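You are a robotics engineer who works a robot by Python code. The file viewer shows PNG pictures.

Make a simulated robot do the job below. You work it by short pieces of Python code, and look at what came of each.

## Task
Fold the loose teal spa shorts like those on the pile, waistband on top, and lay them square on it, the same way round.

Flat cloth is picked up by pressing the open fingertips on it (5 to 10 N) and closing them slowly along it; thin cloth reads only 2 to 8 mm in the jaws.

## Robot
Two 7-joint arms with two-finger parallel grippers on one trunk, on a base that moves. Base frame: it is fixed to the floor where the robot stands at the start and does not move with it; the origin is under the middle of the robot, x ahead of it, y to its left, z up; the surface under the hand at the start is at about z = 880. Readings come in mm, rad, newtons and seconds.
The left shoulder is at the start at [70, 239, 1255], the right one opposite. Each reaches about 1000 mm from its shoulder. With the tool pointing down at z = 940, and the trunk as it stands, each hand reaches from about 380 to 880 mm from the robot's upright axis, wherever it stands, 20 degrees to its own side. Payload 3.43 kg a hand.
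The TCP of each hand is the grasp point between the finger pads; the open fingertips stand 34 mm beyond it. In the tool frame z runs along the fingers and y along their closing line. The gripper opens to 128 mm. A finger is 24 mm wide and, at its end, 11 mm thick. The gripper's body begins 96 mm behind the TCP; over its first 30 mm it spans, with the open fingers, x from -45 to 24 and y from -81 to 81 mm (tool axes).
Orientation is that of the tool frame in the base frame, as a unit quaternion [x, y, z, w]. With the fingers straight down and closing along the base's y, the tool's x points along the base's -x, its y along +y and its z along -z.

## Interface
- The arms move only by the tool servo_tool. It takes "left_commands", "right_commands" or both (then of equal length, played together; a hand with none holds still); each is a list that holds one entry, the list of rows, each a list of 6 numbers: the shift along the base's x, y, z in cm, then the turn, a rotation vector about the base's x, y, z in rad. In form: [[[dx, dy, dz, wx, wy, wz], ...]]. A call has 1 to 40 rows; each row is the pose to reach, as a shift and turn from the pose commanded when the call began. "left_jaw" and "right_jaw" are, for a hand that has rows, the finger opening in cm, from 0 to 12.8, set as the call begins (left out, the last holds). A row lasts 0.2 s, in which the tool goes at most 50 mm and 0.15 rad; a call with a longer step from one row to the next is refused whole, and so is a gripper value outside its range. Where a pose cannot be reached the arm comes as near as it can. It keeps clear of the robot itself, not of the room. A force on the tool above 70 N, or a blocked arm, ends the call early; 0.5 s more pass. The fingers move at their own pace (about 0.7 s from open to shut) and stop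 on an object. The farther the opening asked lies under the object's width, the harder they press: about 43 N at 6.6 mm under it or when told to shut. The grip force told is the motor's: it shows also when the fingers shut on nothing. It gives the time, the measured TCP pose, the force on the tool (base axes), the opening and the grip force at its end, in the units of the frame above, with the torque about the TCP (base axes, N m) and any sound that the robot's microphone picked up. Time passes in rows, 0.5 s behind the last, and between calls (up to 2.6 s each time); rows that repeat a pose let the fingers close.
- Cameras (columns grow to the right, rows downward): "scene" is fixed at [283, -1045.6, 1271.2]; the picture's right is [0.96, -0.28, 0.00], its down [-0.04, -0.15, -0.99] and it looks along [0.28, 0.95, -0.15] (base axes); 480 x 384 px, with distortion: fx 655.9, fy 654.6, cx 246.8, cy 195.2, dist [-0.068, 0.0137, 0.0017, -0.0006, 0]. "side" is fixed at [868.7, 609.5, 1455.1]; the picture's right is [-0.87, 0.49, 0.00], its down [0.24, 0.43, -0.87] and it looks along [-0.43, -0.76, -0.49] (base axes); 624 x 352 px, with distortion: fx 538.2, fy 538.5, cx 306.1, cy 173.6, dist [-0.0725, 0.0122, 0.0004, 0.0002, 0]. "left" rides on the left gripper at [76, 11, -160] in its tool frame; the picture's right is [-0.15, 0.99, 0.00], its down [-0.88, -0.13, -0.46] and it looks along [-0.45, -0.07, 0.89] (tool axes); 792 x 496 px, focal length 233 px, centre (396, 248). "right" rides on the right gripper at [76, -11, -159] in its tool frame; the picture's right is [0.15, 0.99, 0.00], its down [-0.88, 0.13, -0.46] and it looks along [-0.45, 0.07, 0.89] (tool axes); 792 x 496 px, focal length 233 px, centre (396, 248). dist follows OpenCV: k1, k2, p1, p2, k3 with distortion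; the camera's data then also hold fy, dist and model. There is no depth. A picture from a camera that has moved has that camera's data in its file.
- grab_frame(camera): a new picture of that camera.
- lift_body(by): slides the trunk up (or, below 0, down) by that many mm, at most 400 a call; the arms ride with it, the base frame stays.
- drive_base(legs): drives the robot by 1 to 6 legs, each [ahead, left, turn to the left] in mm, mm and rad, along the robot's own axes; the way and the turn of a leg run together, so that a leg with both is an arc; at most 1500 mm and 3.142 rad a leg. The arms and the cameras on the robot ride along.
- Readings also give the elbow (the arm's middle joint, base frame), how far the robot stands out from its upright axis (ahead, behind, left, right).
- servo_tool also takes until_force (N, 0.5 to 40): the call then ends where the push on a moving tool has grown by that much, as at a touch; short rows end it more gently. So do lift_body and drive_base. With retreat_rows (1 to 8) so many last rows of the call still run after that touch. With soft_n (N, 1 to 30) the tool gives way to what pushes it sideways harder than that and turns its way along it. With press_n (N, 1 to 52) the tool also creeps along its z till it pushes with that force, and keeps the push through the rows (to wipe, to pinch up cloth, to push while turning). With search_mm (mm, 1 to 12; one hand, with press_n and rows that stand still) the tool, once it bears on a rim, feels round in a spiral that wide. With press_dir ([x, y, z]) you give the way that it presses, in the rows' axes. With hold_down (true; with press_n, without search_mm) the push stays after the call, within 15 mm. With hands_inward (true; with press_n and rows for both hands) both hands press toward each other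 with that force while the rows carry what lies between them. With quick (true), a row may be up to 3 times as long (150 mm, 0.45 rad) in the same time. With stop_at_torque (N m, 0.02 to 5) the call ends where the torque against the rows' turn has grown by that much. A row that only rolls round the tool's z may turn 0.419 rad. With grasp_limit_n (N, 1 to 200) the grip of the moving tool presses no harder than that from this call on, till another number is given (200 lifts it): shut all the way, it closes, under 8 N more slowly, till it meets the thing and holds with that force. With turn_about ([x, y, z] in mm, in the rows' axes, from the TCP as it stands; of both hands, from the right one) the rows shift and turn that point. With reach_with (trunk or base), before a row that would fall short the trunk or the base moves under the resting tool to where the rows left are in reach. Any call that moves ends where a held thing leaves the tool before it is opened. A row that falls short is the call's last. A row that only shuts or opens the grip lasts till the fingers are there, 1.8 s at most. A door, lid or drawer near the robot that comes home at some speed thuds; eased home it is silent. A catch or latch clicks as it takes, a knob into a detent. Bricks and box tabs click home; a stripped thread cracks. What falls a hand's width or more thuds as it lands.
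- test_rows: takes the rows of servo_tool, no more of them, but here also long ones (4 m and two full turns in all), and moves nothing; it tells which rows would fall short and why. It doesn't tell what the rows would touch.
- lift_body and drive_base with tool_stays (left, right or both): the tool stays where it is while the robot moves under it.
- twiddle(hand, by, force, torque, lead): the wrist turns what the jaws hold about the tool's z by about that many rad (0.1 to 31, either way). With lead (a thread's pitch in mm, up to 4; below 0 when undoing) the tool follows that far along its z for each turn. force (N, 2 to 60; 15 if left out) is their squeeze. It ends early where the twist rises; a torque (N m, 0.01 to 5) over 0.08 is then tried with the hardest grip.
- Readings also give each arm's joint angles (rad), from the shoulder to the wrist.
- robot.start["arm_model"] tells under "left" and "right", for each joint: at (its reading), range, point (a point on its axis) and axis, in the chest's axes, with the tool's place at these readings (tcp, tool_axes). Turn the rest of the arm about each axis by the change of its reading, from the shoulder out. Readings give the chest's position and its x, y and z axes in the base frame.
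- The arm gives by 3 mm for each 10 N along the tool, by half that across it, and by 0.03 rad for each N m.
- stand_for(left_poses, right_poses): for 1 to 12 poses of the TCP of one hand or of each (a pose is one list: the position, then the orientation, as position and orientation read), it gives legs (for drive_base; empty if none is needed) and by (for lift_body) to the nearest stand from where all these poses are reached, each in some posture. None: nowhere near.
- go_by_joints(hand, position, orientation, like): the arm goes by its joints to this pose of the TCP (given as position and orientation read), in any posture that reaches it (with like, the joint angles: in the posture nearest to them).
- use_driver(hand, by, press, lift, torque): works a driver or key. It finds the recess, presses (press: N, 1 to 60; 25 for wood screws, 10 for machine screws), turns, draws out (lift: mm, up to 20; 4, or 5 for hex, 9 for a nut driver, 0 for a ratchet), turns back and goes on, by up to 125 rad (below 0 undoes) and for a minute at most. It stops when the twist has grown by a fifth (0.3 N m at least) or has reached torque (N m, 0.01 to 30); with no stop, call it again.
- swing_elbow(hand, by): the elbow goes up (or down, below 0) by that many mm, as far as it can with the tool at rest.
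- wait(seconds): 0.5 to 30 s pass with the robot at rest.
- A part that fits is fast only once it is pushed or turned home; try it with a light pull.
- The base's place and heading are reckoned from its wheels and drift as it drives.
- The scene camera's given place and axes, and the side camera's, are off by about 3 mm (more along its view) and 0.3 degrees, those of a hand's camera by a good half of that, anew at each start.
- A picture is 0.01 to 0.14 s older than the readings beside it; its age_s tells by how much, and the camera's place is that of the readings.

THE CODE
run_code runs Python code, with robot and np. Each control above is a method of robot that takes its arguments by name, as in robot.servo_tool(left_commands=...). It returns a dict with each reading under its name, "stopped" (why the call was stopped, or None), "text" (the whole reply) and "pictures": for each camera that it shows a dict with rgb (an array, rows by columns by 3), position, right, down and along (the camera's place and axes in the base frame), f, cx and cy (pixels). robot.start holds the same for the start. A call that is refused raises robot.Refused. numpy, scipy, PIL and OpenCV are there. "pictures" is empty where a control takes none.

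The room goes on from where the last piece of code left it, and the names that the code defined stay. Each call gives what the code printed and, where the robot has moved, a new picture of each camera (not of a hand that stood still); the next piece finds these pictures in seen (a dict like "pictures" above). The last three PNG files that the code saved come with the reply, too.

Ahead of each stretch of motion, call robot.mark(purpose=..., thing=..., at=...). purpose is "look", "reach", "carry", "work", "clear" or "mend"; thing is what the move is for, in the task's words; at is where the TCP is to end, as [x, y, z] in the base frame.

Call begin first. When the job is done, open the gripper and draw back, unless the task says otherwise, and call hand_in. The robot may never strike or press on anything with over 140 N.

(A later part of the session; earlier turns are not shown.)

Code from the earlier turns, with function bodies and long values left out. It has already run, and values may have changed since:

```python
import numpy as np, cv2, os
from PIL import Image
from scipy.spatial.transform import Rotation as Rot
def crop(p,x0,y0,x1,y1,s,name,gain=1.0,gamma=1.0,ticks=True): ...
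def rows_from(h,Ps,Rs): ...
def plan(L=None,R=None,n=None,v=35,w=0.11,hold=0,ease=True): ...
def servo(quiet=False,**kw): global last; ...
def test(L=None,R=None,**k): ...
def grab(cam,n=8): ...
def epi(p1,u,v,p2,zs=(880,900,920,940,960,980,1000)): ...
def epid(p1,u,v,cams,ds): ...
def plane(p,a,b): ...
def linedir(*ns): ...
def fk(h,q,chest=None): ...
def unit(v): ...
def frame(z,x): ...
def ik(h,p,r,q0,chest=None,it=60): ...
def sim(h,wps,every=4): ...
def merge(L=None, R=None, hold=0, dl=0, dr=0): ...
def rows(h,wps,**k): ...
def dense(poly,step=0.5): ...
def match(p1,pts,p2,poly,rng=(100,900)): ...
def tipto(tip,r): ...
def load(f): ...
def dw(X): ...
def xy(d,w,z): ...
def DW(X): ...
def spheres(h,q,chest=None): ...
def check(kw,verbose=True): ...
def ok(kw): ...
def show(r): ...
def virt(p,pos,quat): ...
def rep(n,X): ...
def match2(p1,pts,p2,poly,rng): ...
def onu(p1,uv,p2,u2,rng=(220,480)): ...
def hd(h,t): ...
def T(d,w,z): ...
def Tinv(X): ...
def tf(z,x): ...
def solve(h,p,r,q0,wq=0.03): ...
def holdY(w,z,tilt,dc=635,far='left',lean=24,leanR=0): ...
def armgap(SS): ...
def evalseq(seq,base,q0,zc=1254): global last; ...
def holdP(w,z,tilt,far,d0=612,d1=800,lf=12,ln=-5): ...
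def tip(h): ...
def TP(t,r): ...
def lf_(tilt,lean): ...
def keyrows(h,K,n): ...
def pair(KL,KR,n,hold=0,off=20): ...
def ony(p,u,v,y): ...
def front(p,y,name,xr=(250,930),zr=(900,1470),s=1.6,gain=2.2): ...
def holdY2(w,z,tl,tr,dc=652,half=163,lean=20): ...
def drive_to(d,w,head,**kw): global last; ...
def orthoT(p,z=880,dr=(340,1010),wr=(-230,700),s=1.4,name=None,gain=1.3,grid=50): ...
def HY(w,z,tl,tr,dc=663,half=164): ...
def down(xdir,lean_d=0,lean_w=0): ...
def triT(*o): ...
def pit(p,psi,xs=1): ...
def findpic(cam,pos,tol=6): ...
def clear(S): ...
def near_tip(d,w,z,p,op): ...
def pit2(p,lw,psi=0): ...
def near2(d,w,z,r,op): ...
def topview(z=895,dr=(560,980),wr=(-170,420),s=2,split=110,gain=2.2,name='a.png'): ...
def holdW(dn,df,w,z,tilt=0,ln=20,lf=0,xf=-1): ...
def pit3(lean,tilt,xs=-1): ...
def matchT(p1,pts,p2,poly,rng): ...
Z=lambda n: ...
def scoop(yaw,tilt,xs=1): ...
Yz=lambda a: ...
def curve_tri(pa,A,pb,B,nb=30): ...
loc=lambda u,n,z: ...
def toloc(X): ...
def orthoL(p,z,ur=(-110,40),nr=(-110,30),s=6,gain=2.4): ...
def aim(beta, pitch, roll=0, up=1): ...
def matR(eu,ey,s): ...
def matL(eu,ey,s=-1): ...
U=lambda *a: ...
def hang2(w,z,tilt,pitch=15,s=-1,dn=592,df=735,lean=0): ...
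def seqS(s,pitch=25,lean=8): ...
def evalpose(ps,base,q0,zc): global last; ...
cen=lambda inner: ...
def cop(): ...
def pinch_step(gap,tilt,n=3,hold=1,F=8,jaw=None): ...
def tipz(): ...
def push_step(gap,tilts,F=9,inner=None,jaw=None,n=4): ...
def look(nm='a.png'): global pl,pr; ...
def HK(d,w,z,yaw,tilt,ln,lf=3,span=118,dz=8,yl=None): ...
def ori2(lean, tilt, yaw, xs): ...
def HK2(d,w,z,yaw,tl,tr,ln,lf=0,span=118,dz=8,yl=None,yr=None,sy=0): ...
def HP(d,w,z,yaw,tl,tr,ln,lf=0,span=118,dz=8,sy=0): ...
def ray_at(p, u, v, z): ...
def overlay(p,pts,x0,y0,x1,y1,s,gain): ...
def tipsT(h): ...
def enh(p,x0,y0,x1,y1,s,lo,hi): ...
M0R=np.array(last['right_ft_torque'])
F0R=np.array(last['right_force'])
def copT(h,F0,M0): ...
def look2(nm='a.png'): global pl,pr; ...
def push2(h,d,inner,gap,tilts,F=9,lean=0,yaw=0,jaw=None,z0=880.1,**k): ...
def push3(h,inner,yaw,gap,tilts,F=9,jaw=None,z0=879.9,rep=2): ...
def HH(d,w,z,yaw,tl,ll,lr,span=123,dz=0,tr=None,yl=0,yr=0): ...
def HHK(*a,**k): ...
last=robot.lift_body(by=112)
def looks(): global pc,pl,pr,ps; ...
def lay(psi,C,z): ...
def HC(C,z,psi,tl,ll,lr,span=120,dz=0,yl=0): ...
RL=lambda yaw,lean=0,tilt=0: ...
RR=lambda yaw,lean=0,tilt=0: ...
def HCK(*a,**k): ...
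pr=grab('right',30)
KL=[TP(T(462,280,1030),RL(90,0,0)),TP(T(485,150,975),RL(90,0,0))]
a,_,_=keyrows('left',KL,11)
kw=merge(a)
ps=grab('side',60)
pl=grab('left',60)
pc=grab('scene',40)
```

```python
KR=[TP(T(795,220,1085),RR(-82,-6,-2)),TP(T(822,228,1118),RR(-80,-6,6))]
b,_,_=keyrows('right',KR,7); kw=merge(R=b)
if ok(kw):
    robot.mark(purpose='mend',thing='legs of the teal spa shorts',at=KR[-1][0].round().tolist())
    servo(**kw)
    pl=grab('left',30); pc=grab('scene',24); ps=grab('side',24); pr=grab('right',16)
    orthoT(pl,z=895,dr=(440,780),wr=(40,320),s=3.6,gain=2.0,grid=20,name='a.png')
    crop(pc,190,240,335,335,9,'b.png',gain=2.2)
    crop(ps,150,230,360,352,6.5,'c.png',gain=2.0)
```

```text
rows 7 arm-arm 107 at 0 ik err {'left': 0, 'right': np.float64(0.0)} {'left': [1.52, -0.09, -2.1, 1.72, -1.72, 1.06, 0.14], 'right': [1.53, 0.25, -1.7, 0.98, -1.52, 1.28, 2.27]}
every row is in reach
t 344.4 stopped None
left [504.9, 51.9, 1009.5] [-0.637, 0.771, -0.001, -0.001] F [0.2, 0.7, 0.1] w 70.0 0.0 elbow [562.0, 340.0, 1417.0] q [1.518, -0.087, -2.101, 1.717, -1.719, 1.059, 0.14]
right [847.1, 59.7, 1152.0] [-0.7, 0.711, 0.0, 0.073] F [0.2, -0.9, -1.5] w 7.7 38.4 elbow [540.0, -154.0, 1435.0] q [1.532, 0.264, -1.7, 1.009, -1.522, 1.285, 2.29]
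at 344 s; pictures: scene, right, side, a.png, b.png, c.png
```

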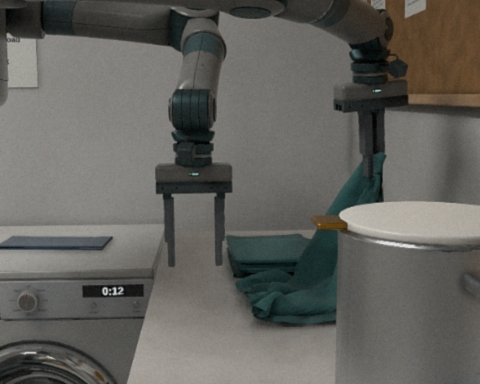

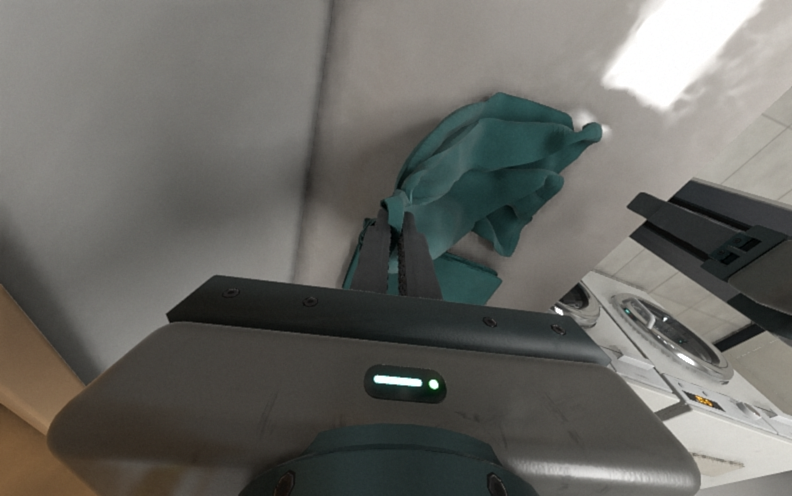

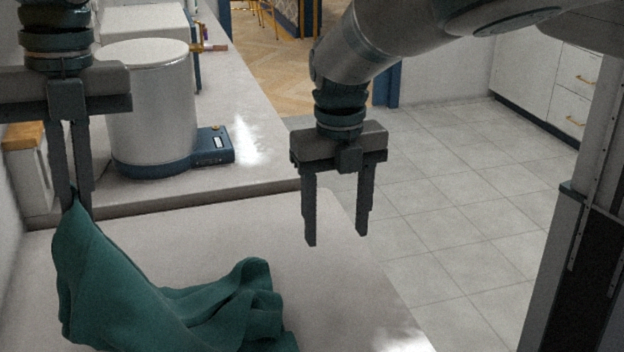

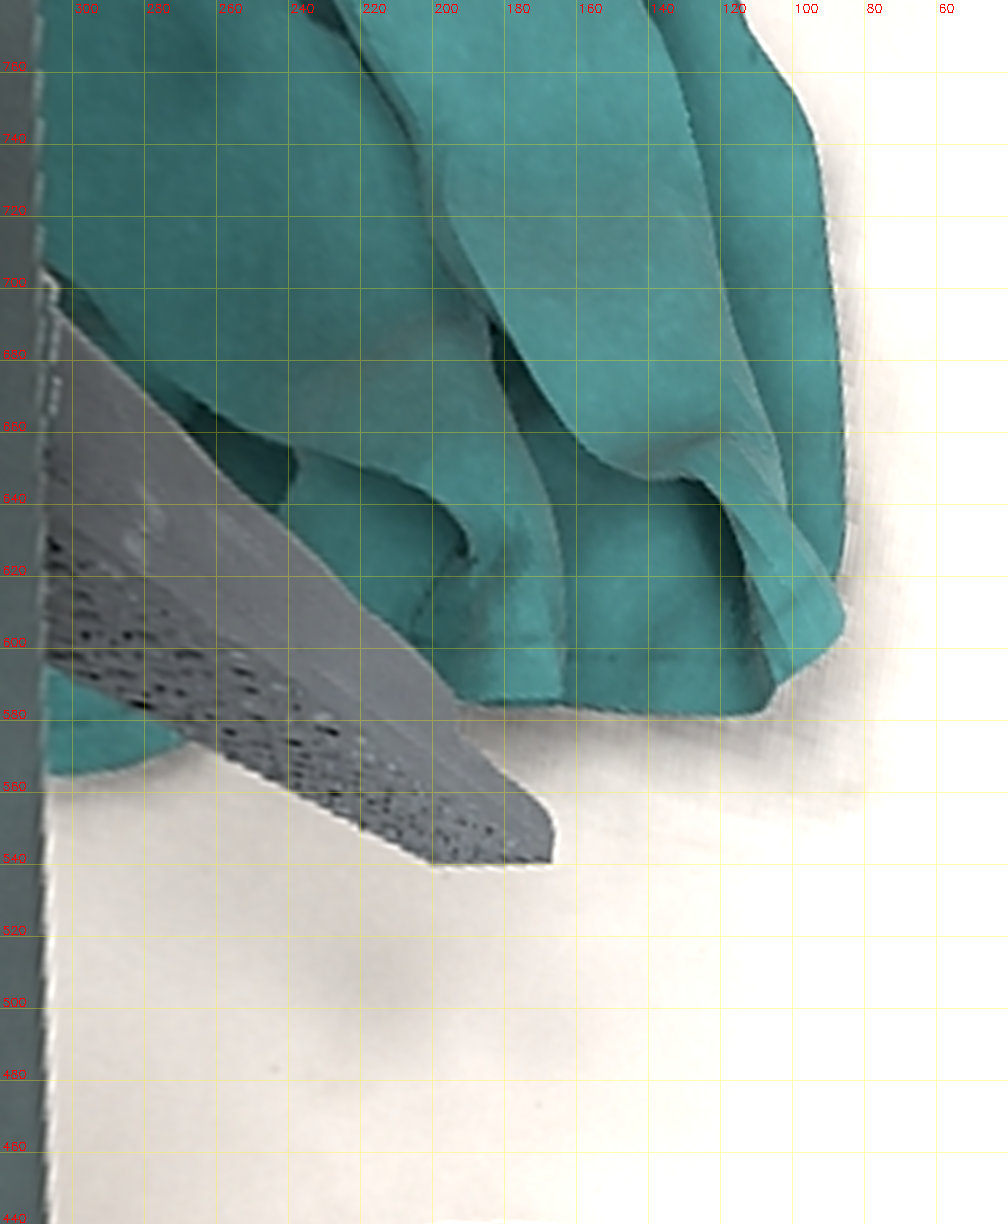

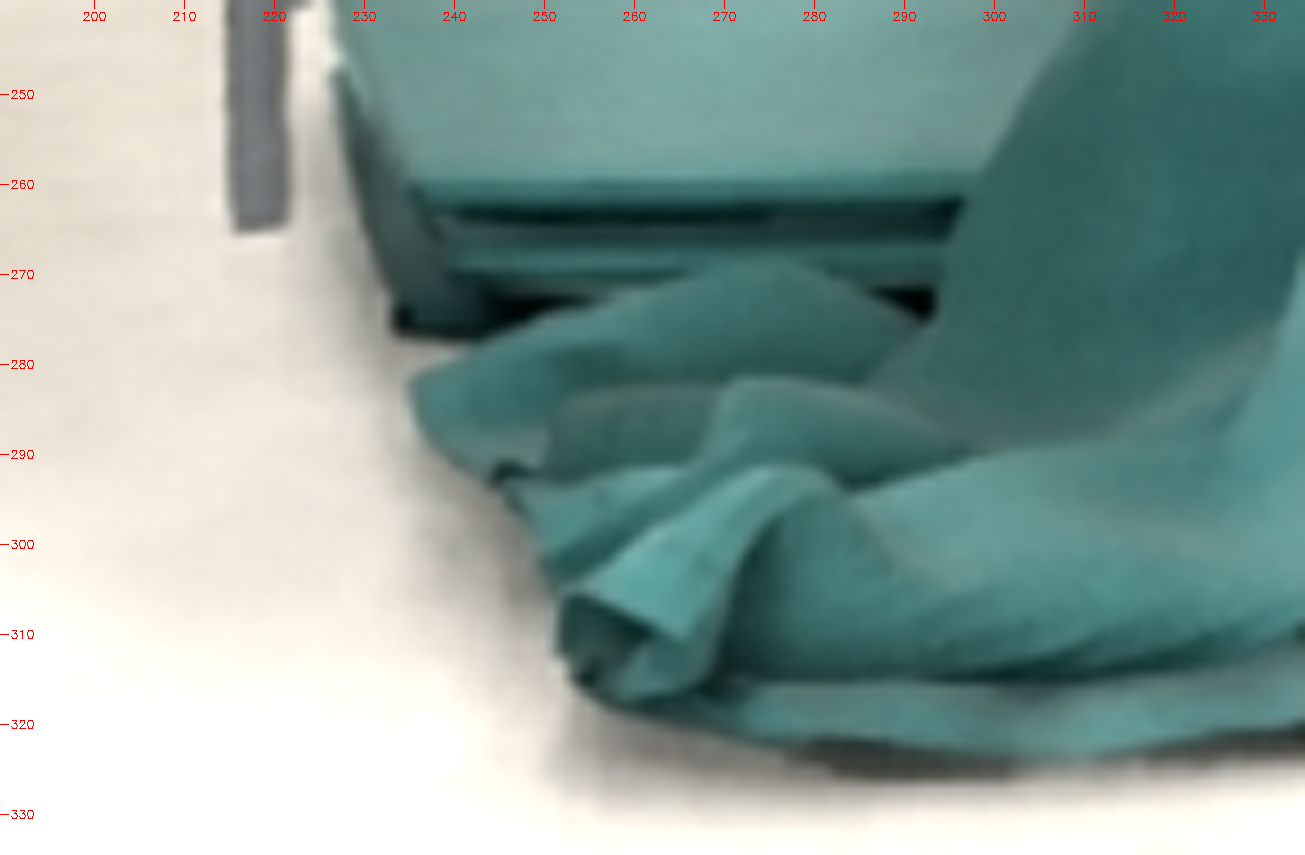

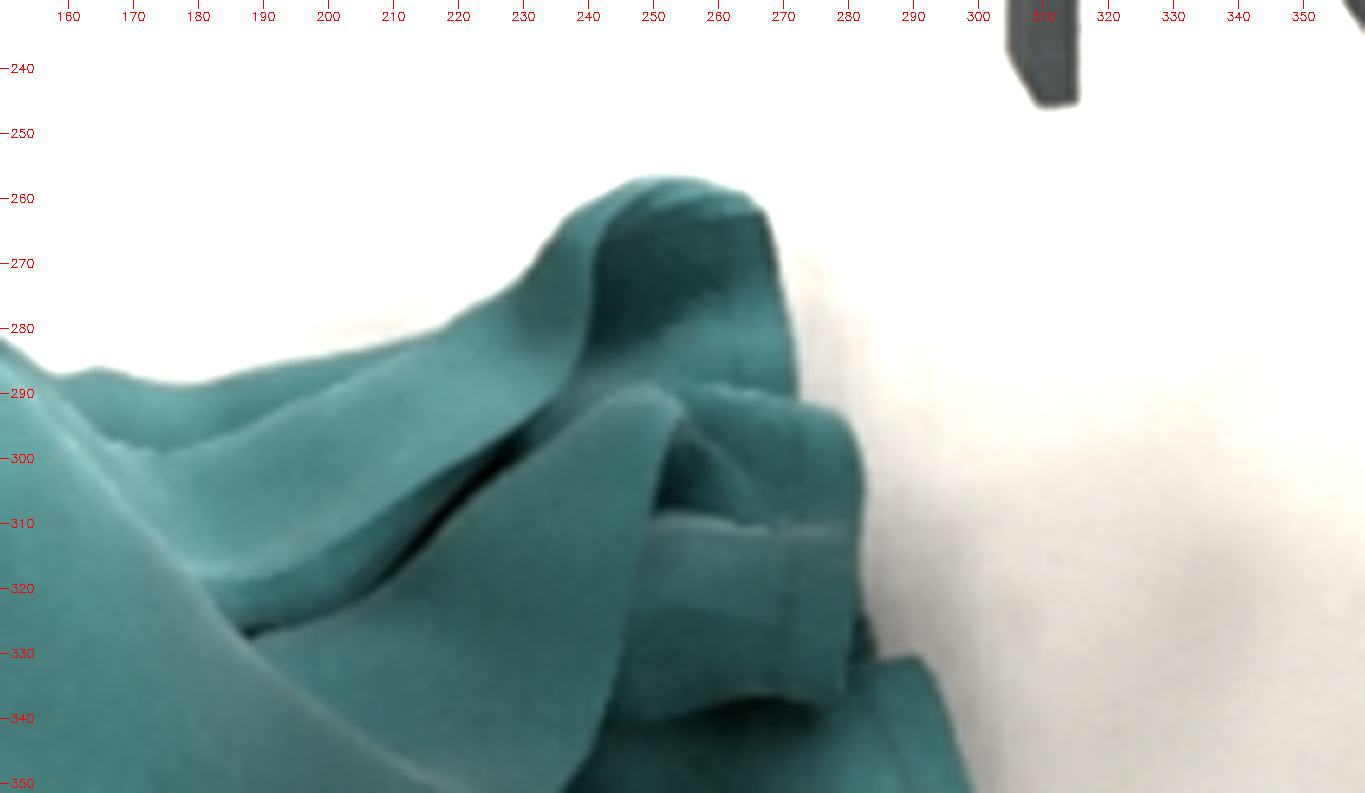

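```python
KL=[TP(T(550,128,972),RL(135,0,-2)),TP(T(603,108,940),RL(180,0,-4))]
a,_,_=keyrows('left',KL,14); kw=merge(a)
if ok(kw):
    robot.mark(purpose='reach',thing='outer hem corners of the teal spa shorts',at=KL[-1][0].round().tolist())
    servo(**kw,left_jaw=6.6)
    tipsT('left'); M0L=np.array(last['left_ft_torque']); F0L=np.array(last['left_force'])
    pl=grab('left',30); pc=grab('scene',30); pr=grab('right',24)
    crop(pl,310,90,490,300,6,'a.png',gain=2.3)
    a=orthoT(pl,z=885,dr=(550,710),wr=(40,200),s=4.4,gain=2.3,grid=10); b=orthoT(pr,z=885,dr=(550,710),wr=(40,200),s=4.4,gain=2.3,grid=10)
    Image.fromarray(np.hstack([a,b])).save('b.png')
    Image.fromarray(enh(pc,240,275,320,332,16,20,120)).save('c.png')
```

```text
rows 14 arm-arm 92 at 13 ik err {'left': np.float64(0.0), 'right': 0} {'left': [1.36, -0.27, -2.04, 1.07, -1.58, 1.18, 1.24], 'right': [1.53, 0.26, -1.7, 1.01, -1.52, 1.28, 2.29]}
every row is in reach
t 347.7 stopped None
left [612.3, -14.6, 973.1] [0.994, -0.101, 0.002, -0.033] F [-0.1, 0.4, 0.0] w 66.0 0.0 elbow [531.0, 268.0, 1359.0] q [1.367, -0.262, -2.033, 1.089, -1.588, 1.18, 1.244]
right [847.1, 59.5, 1152.0] [-0.7, 0.711, -0.001, 0.073] F [-0.3, -0.8, -1.8] w 7.7 38.2 elbow [540.0, -153.0, 1435.0] q [1.532, 0.264, -1.702, 1.011, -1.524, 1.283, 2.29]
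left [[603.4, 151.8, 942.1], [603.4, 140.8, 941.4], [603.0, 75.0, 937.0], [603.0, 64.0, 936.3]] F [-0.1  0.4  0. ] M [-0.08, -0.04, -0.03]
at 348 s; pictures: scene, left, side, a.png, b.png, c.png
```

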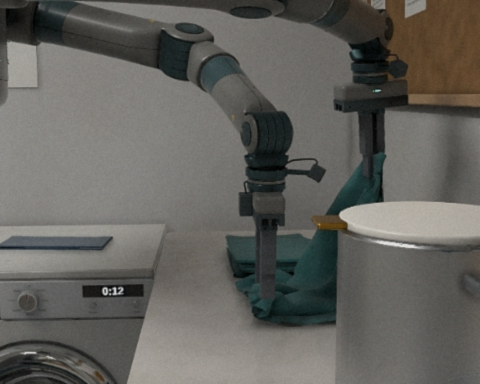

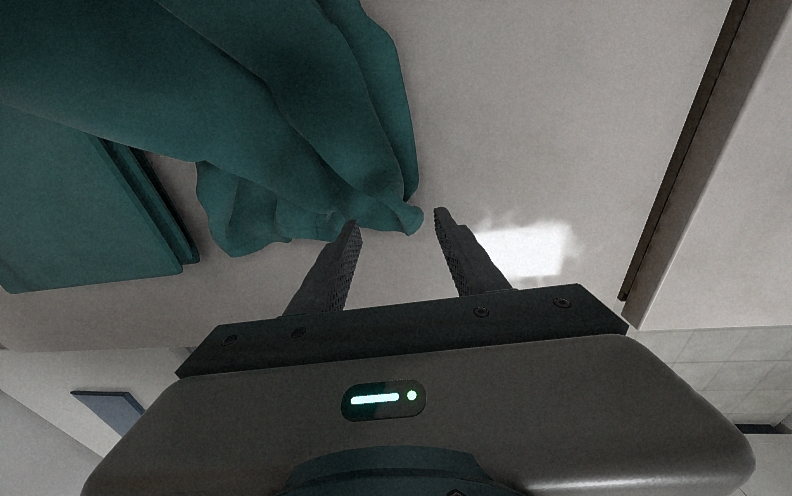

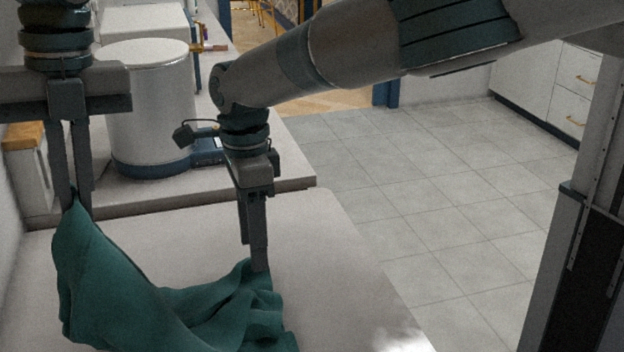

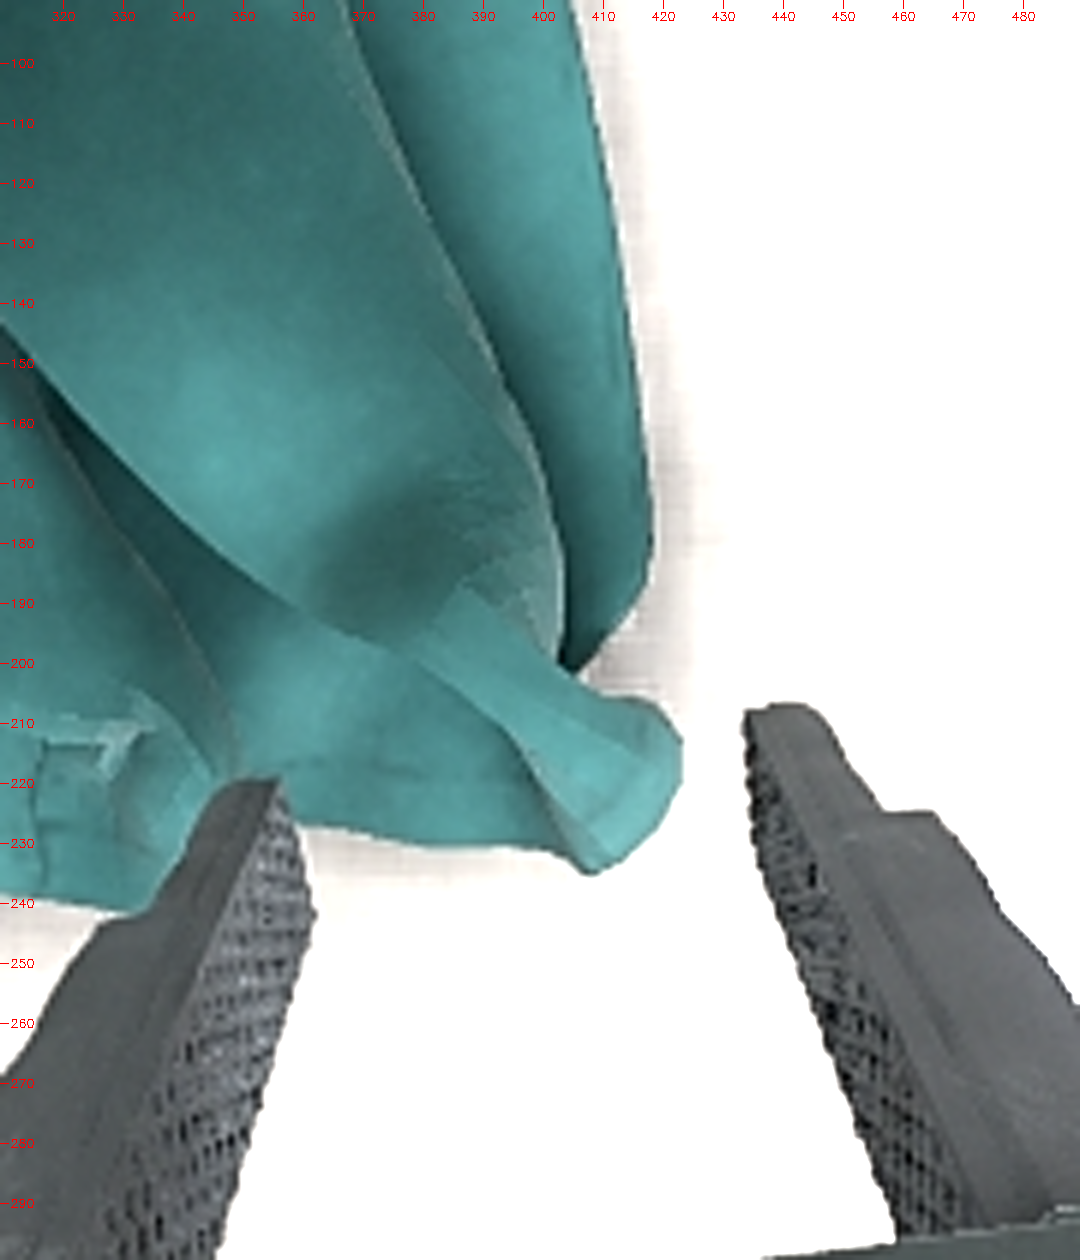

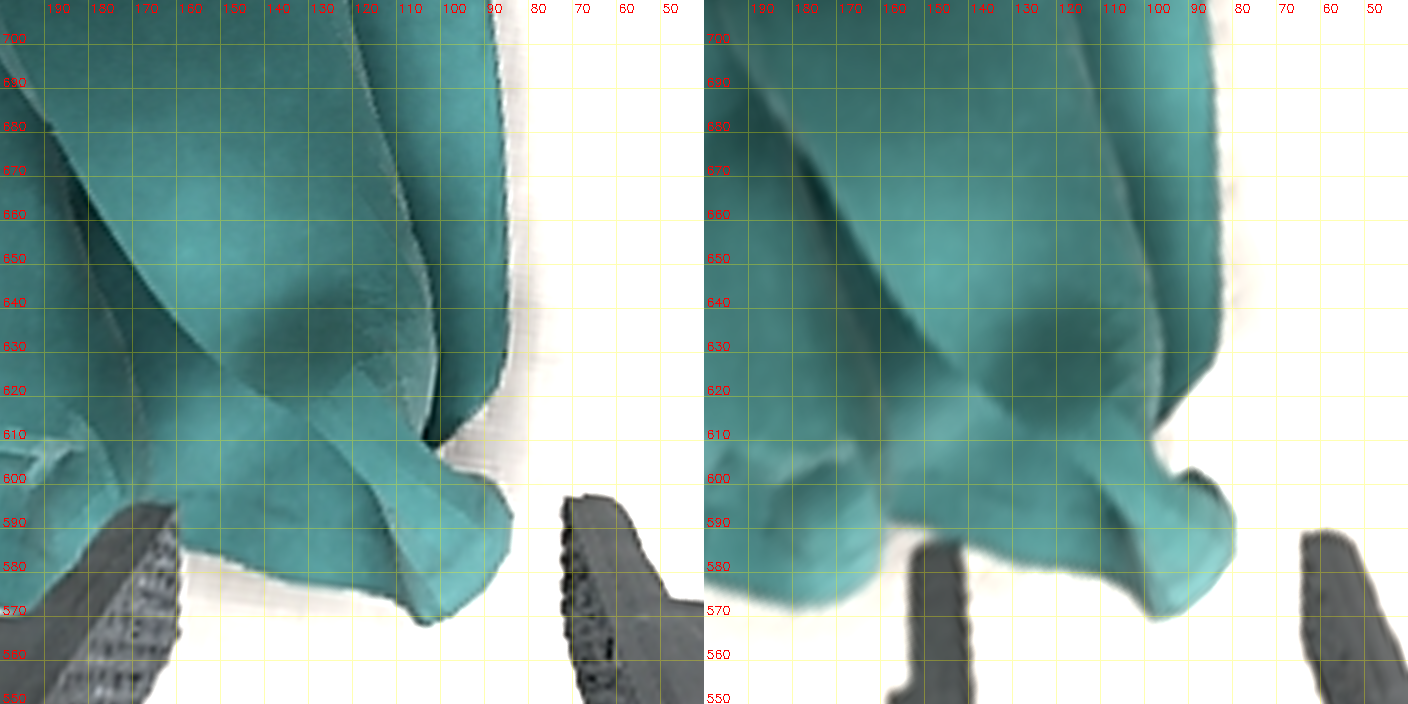

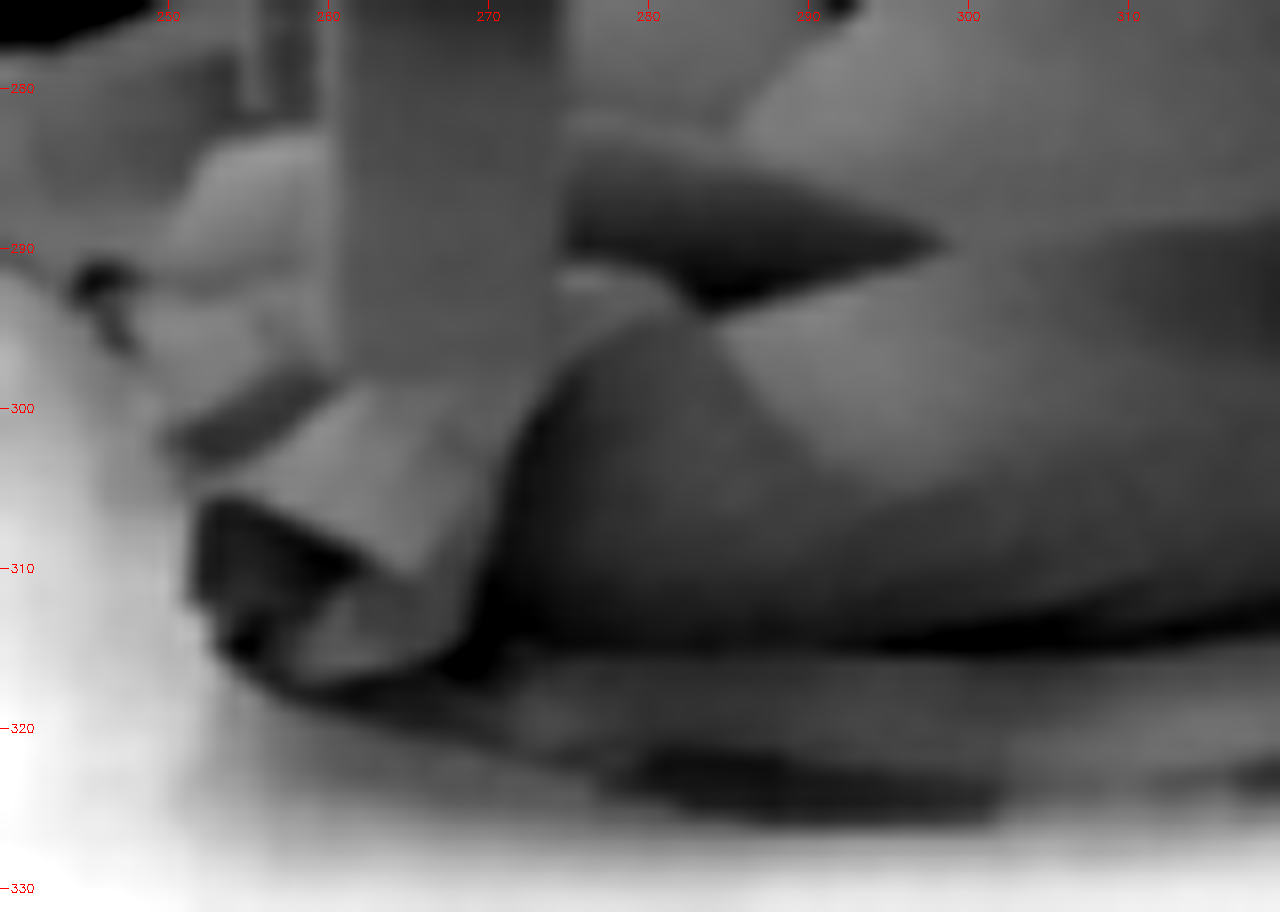

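```python
rl=RL(180,0,-4.8)
K=[TP(T(610,113.5,905),rl),TP(T(610,113.5,881),rl)]
kw=plan(L=K,n=8,ease=False)
if ok(kw):
    robot.mark(purpose='reach',thing='outer hem corners of the teal spa shorts',at=K[-1][0].round().tolist())
    servo(**kw,until_force=7,left_jaw=7.4)
    copT('left',F0L,M0L)
    pl=grab('left',20); crop(pl,320,140,470,280,8,'a.png',gain=2.4)
```

```text
rows 8 arm-arm 91 at 0 ik err {'left': np.float64(0.0), 'right': 0} {'left': [1.25, -0.31, -2.08, 0.88, -1.61, 1.14, 1.14], 'right': [1.53, 0.26, -1.7, 1.01, -1.52, 1.28, 2.29]}
every row is in reach
t 350.9 stopped stopped in row 8 (left hand): the force on the tool changed by as much as was asked; the commanded pose now lies on the row's line, as far along as the tool got
left [619.7, -10.8, 918.2] [0.994, -0.098, 0.004, -0.043] F [0.5, -0.4, 1.1] w 74.0 0.6 elbow [511.0, 251.0, 1318.0] q [1.26, -0.305, -2.075, 0.918, -1.616, 1.148, 1.166]
right [847.1, 59.7, 1151.7] [-0.7, 0.711, 0.0, 0.073] F [0.4, -0.3, -1.3] w 7.7 38.5 elbow [540.0, -153.0, 1435.0] q [1.532, 0.262, -1.702, 1.009, -1.522, 1.283, 2.29]
  ! stopped in row 8 (left hand): the force on the tool changed by as much as was asked; the commanded pose now lies on the row's line, as far along as the tool got
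left F d,w,z 0.7 -0.7 1.1 CoP d,w from tip centre -96.0 105.0
left [[609.8, 161.6, 888.5], [609.8, 150.6, 887.5], [609.8, 76.9, 881.1], [609.8, 66.0, 880.2]] F [ 0.5 -0.4  1.1] M [0.03, 0.02, -0.02]
at 351 s; pictures: scene, left, side, a.png
```

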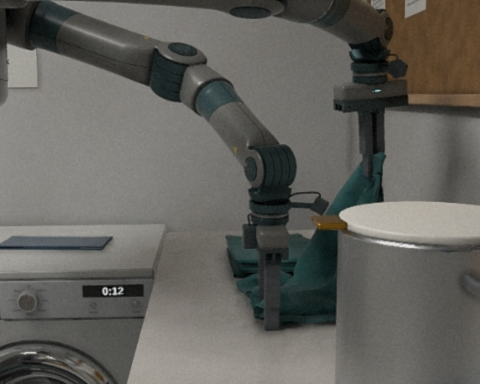

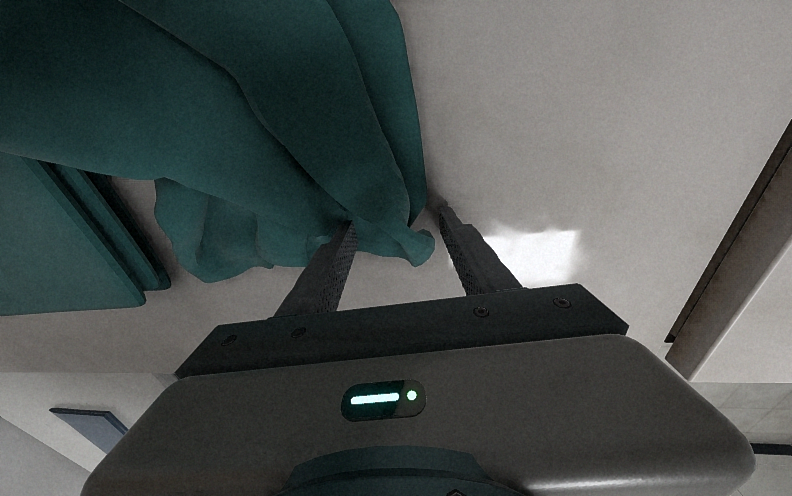

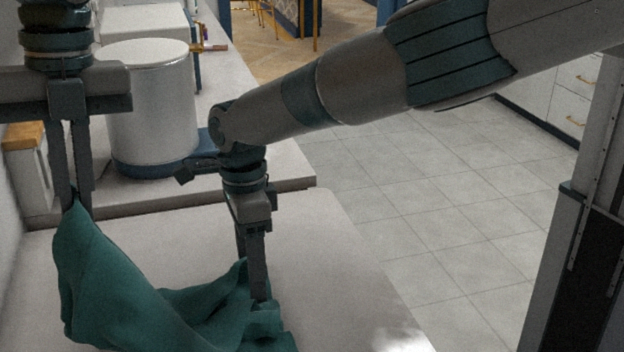

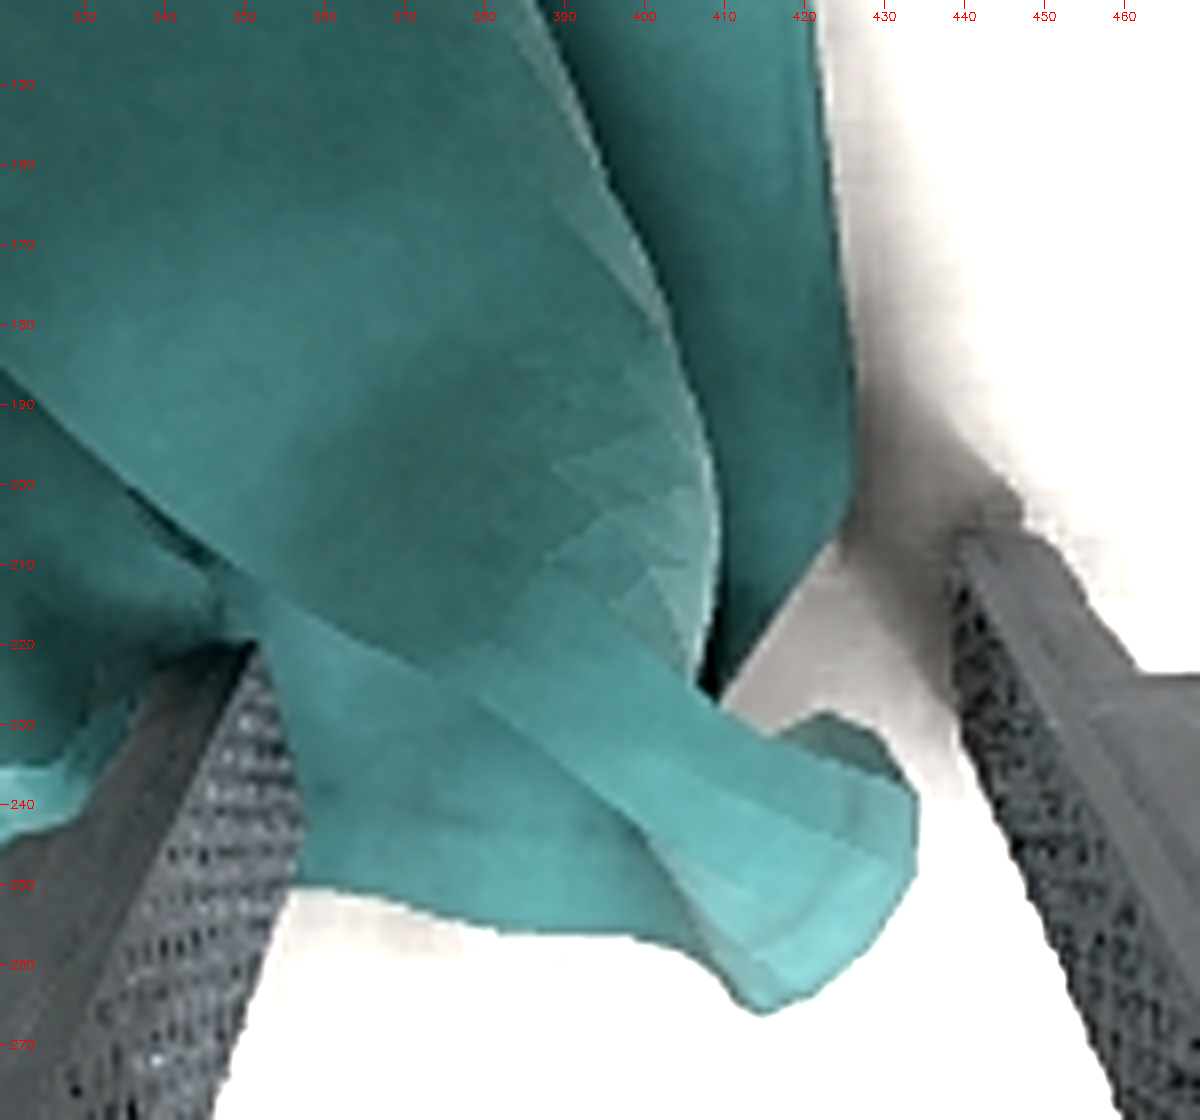

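```python
def push3(h,inner,yaw,gap,tilts,F=9,jaw=None,z0=879.9,rep=2,**k):
    xs=1 if h=='right' else -1; rr=[]; e=np.array([np.sin(np.radians(-yaw)),np.cos(np.radians(-yaw))])
    for t in tilts:
        a=np.radians(t); r=Yz(yaw)*pit3(0,-t,xs); c=np.array(inner)+e*gap/2*np.cos(a)
        wp=TP(T(c[0],c[1],z0+(gap/2+11)*np.sin(a)),r)
        rr+=rows_from(h,np.array([wp[0]]),Rot.concatenate([wp[1]]))*rep
    servo(**{h+'_commands':[rr],h+'_jaw':gap/10 if jaw is None else jaw},press_n=F,quiet=True,**k); print(last['time_s'],last['stopped'],last[h+'_gripper_width'],last[h+'_gripper_force'])
    copT(h,*((F0R,M0R) if h=='right' else (F0L,M0L)))
robot.mark(purpose='reach',thing='outer hem corners of the teal spa shorts',at=T(610,145,920).round().tolist())
inn=(610,150.6); ims=[]
push3('left',inn,180,56,[5.6],z0=880.1,grasp_limit_n=200)
pl=grab('left',10); ims.append(crop(pl,335,160,455,285,5,None,gain=2.6))
push3('left',inn,180,40,[7.4],z0=880.1)
pl=grab('left',10); ims.append(crop(pl,335,160,455,285,5,None,gain=2.6))
Image.fromarray(np.hstack(ims)).save('a.png')
```

```text
351.9 None 55.9 0.6
left F d,w,z 1.3 -2.1 3.2 CoP d,w from tip centre -20.0 30.0
left [[610.1, 160.5, 887.7], [610.1, 149.5, 886.6], [610.2, 93.9, 881.1], [610.2, 82.9, 880.0]] F [ 0.8 -1.9  3.2] M [-0.04, -0.03, 0.03]
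354.0 None 39.8 0.8
left F d,w,z 0.5 -3.7 8.5 CoP d,w from tip centre -18.0 -8.0
left [[610.1, 159.8, 887.3], [610.1, 148.9, 886.1], [610.2, 109.4, 881.4], [610.3, 98.4, 880.1]] F [-0.3 -3.3  8.5] M [-0.21, 0.12, 0.01]
at 355 s; pictures: scene, left, side, a.png
```

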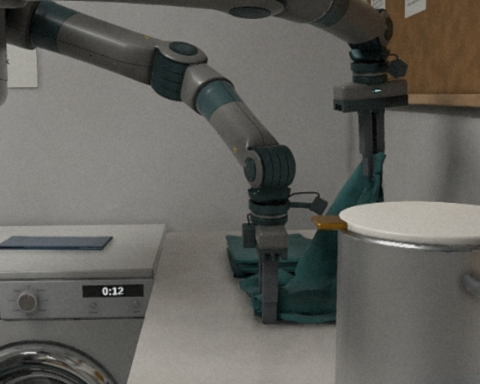

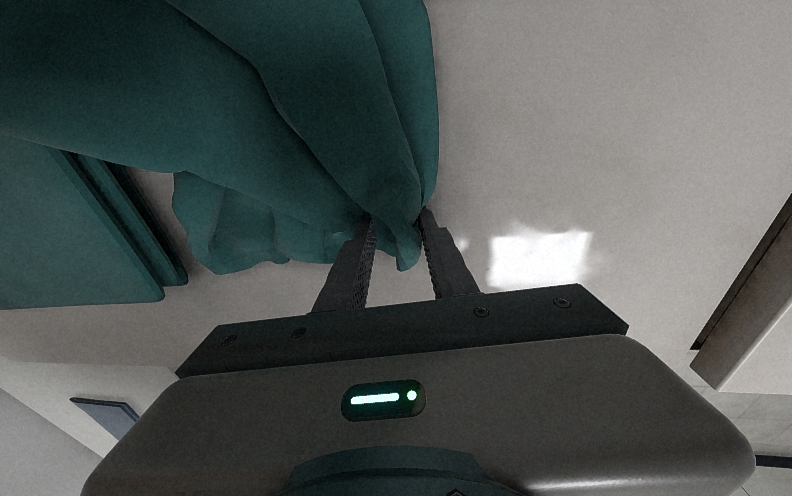

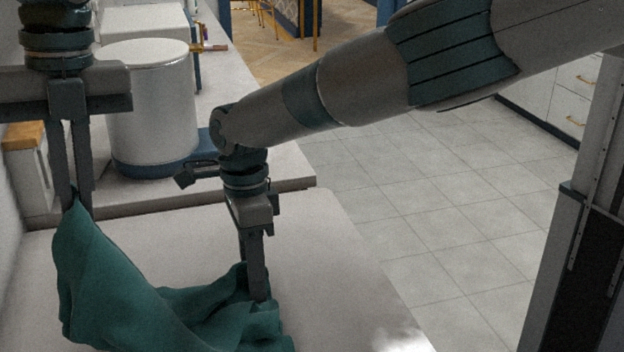

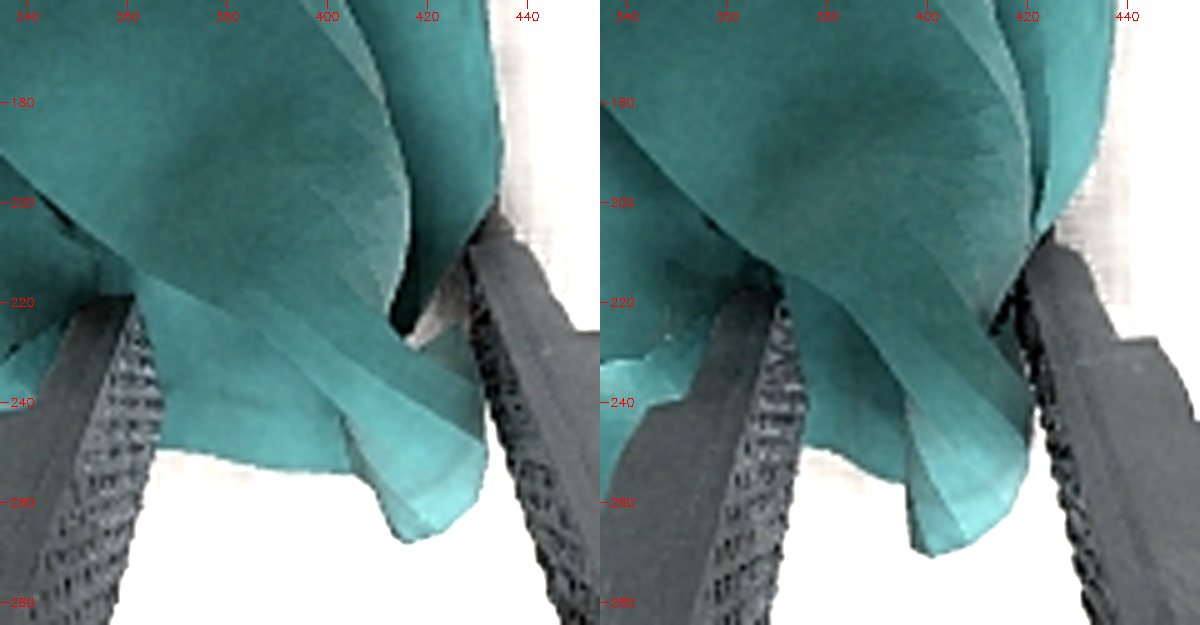

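```python
ims=[]
push3('left',(617,150.6),180,27,[10],z0=880.1)
pl=grab('left',10); ims.append(crop(pl,335,160,455,285,5,None,gain=2.6))
push3('left',(619,150.6),180,18,[12.5],z0=880.1)
pl=grab('left',10); ims.append(crop(pl,335,160,455,285,5,None,gain=2.6))
push3('left',(619,150.6),180,10,[13,13],z0=880.1,F=8,jaw=0)
pl=grab('left',10); ims.append(crop(pl,335,160,455,285,5,None,gain=2.6))
Image.fromarray(np.hstack(ims)).save('a.png')
pc=grab('scene',20); crop(pc,230,255,335,335,11,'b.png',gain=2.3);
```

```text
355.5 None 25.0 2.0
left F d,w,z -6.1 -4.6 8.9 CoP d,w from tip centre 8.0 -9.0
left [[613.4, 158.7, 888.6], [613.3, 147.9, 886.6], [613.2, 123.3, 882.1], [613.2, 112.5, 880.1]] F [-7.  -2.9  8.9] M [-0.23, 0.13, -0.14]
358.4 None 17.3 2.1
left F d,w,z -5.8 -4.0 8.4 CoP d,w from tip centre 5.0 -8.0
left [[619.7, 162.7, 888.6], [619.7, 152.0, 886.2], [619.6, 135.1, 882.5], [619.6, 124.3, 880.2]] F [-6.6 -2.4  8.4] M [-0.19, 0.14, -0.14]
359.9 None 8.5 7.0
left F d,w,z 0.3 -2.1 6.9 CoP d,w from tip centre -15.0 14.0
left [[622.5, 162.8, 887.6], [622.5, 152.2, 885.0], [622.6, 143.9, 883.1], [622.6, 133.2, 880.5]] F [-0.2 -1.7  6.9] M [0.02, 0.03, -0.03]
at 360 s; pictures: scene, left, side, a.png, b.png
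```

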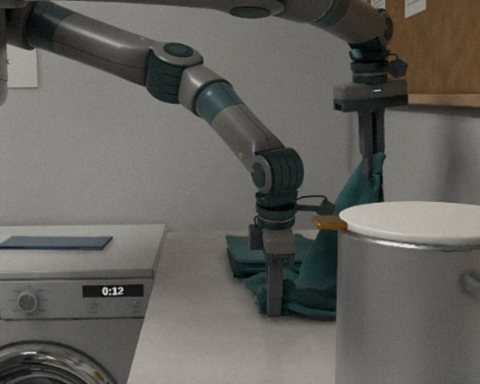

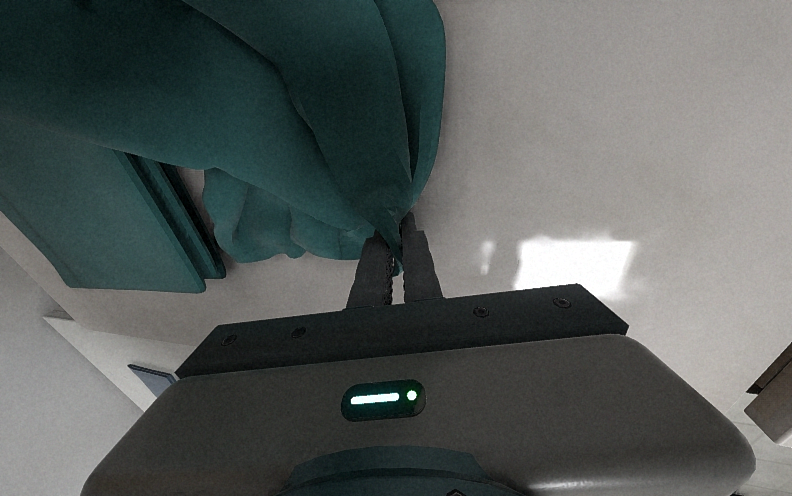

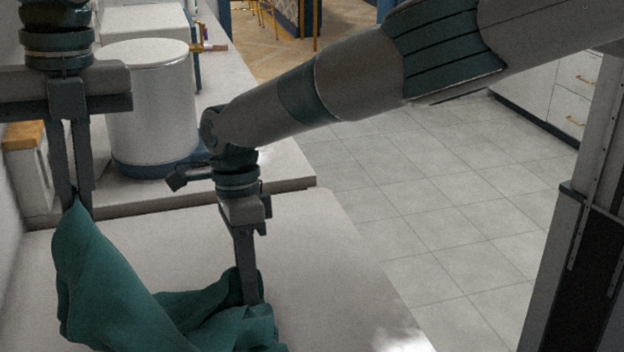

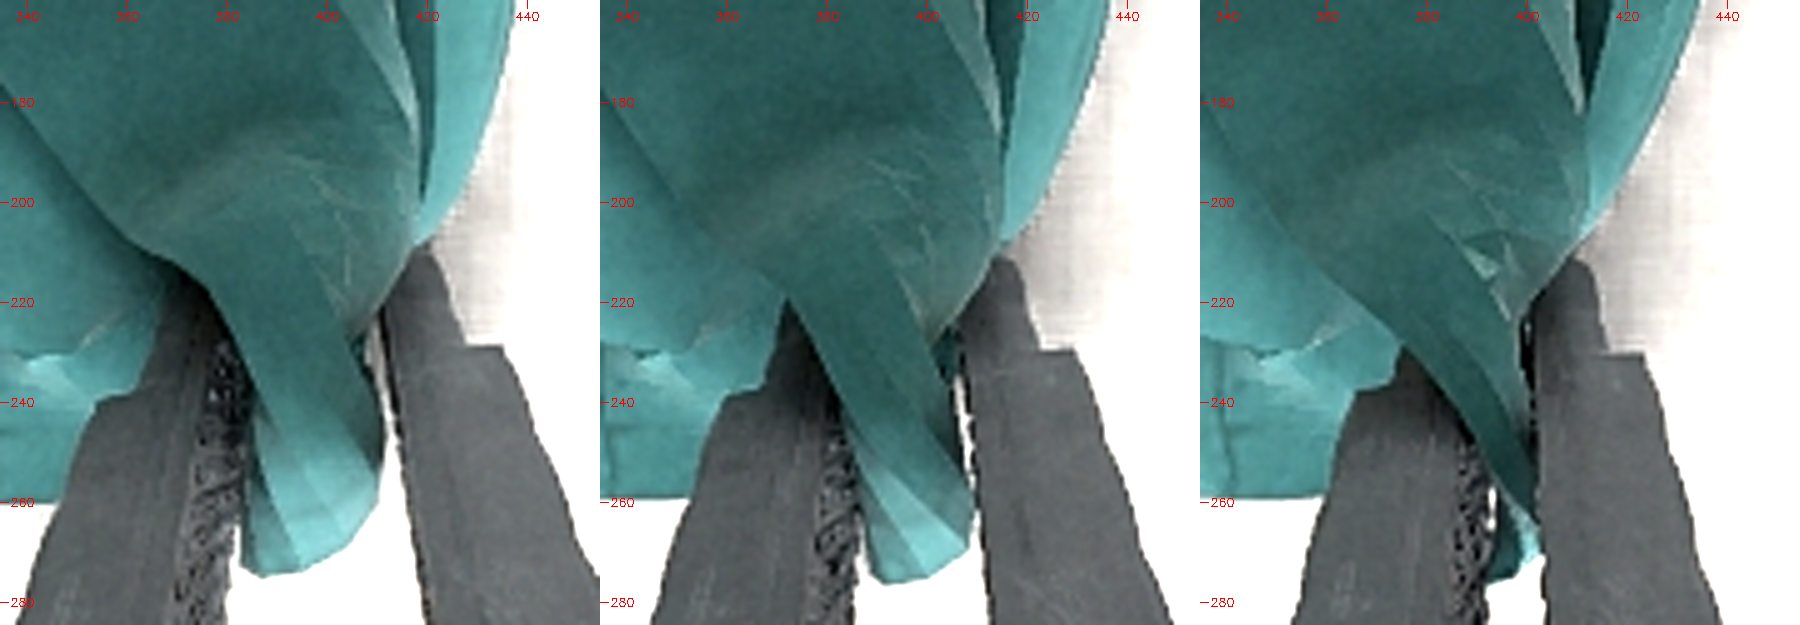

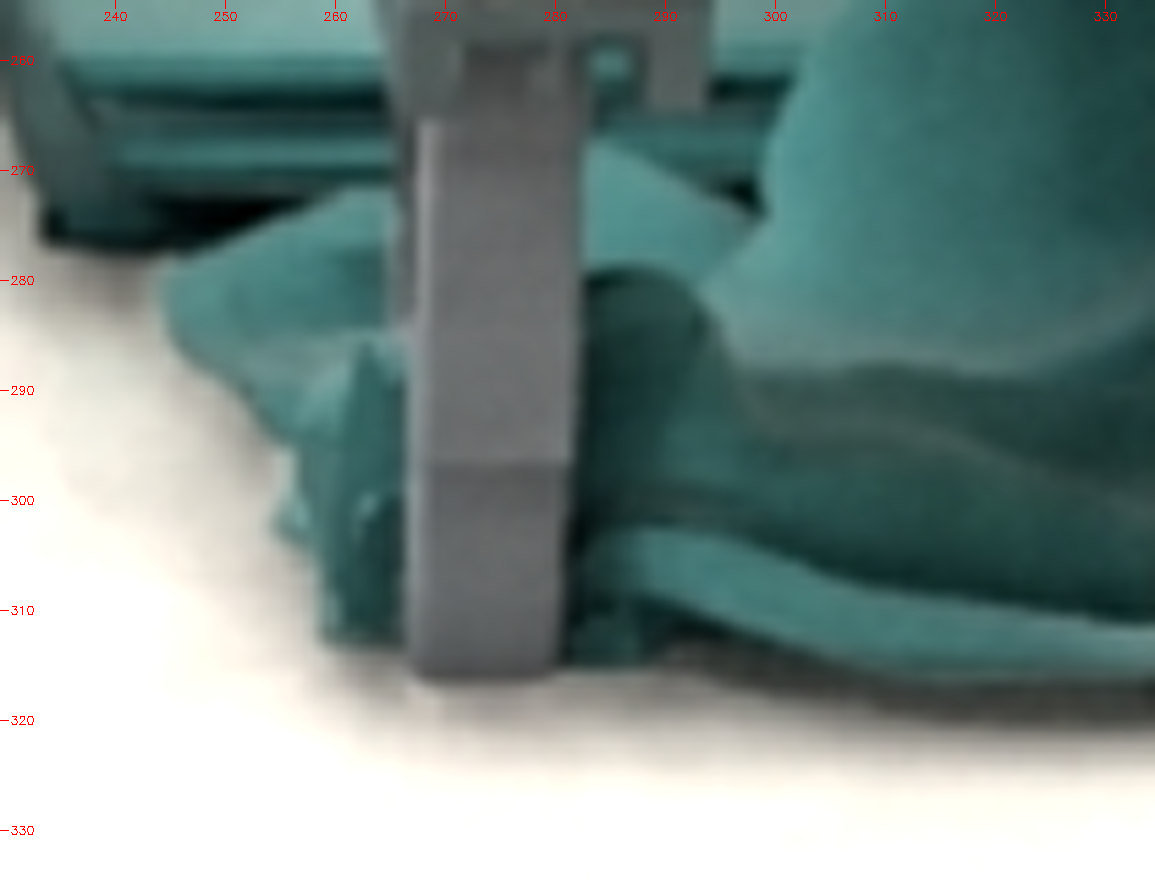

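```python
KL=[TP(T(600,150,930),RL(183,0,-8)),TP(T(530,158,1040),RL(185,0,-3)),TP(T(455,165,1125),RL(182,0,0))]
KR=[TP(T(818,215,1120),RR(-86,-4,3)),TP(T(808,185,1128),RR(-98,0,-4)),TP(T(800,160,1135),RR(-108,6,-10))]
kw=pair(KL,KR,14)
if ok(kw):
    robot.mark(purpose='mend',thing='teal spa shorts',at=KL[-1][0].round().tolist())
    servo(**kw)
    print(np.linalg.norm(tip('left')-tip('right')))
    looks()
    crop(pc,130,100,400,350,4.6,'a.png',gain=2.0); crop(ps,40,110,440,352,3.4,'b.png',gain=2.0)
```

```text
grip distance [316. 308. 296. 286. 294. 314. 338.]
max step 3.84 0.026 total turn 0.24
max step 0.87 0.064 total turn 0.59
('right', 'wall') min 64 at row 13 end 64
('right', 'board') min 44 at row 13 end 44
rows 14 arm-arm 39 at 13 ik err {'left': np.float64(0.0), 'right': np.float64(0.0)} {'left': [1.71, 0.02, -1.88, 1.96, -1.56, 1.24, 1.8], 'right': [1.54, 0.14, -1.73, 0.59, -1.38, 1.64, 2.48]}
every row is in reach
t 364.1 stopped None
left [478.0, 73.8, 1156.2] [0.997, -0.078, -0.001, 0.0] F [0.9, 0.5, -1.5] w 4.2 39.4 elbow [569.0, 388.0, 1478.0] q [1.639, 0.035, -1.813, 1.972, -1.606, 1.325, 1.822]
right [823.1, 1.2, 1168.1] [-0.506, 0.856, 0.049, -0.089] F [-0.1, -0.2, -1.8] w 7.7 37.9 elbow [548.0, -111.0, 1440.0] q [1.545, 0.162, -1.73, 0.653, -1.377, 1.634, 2.517]
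346.27226666155093
at 365 s; pictures: scene, right, left, side, a.png, b.png
```

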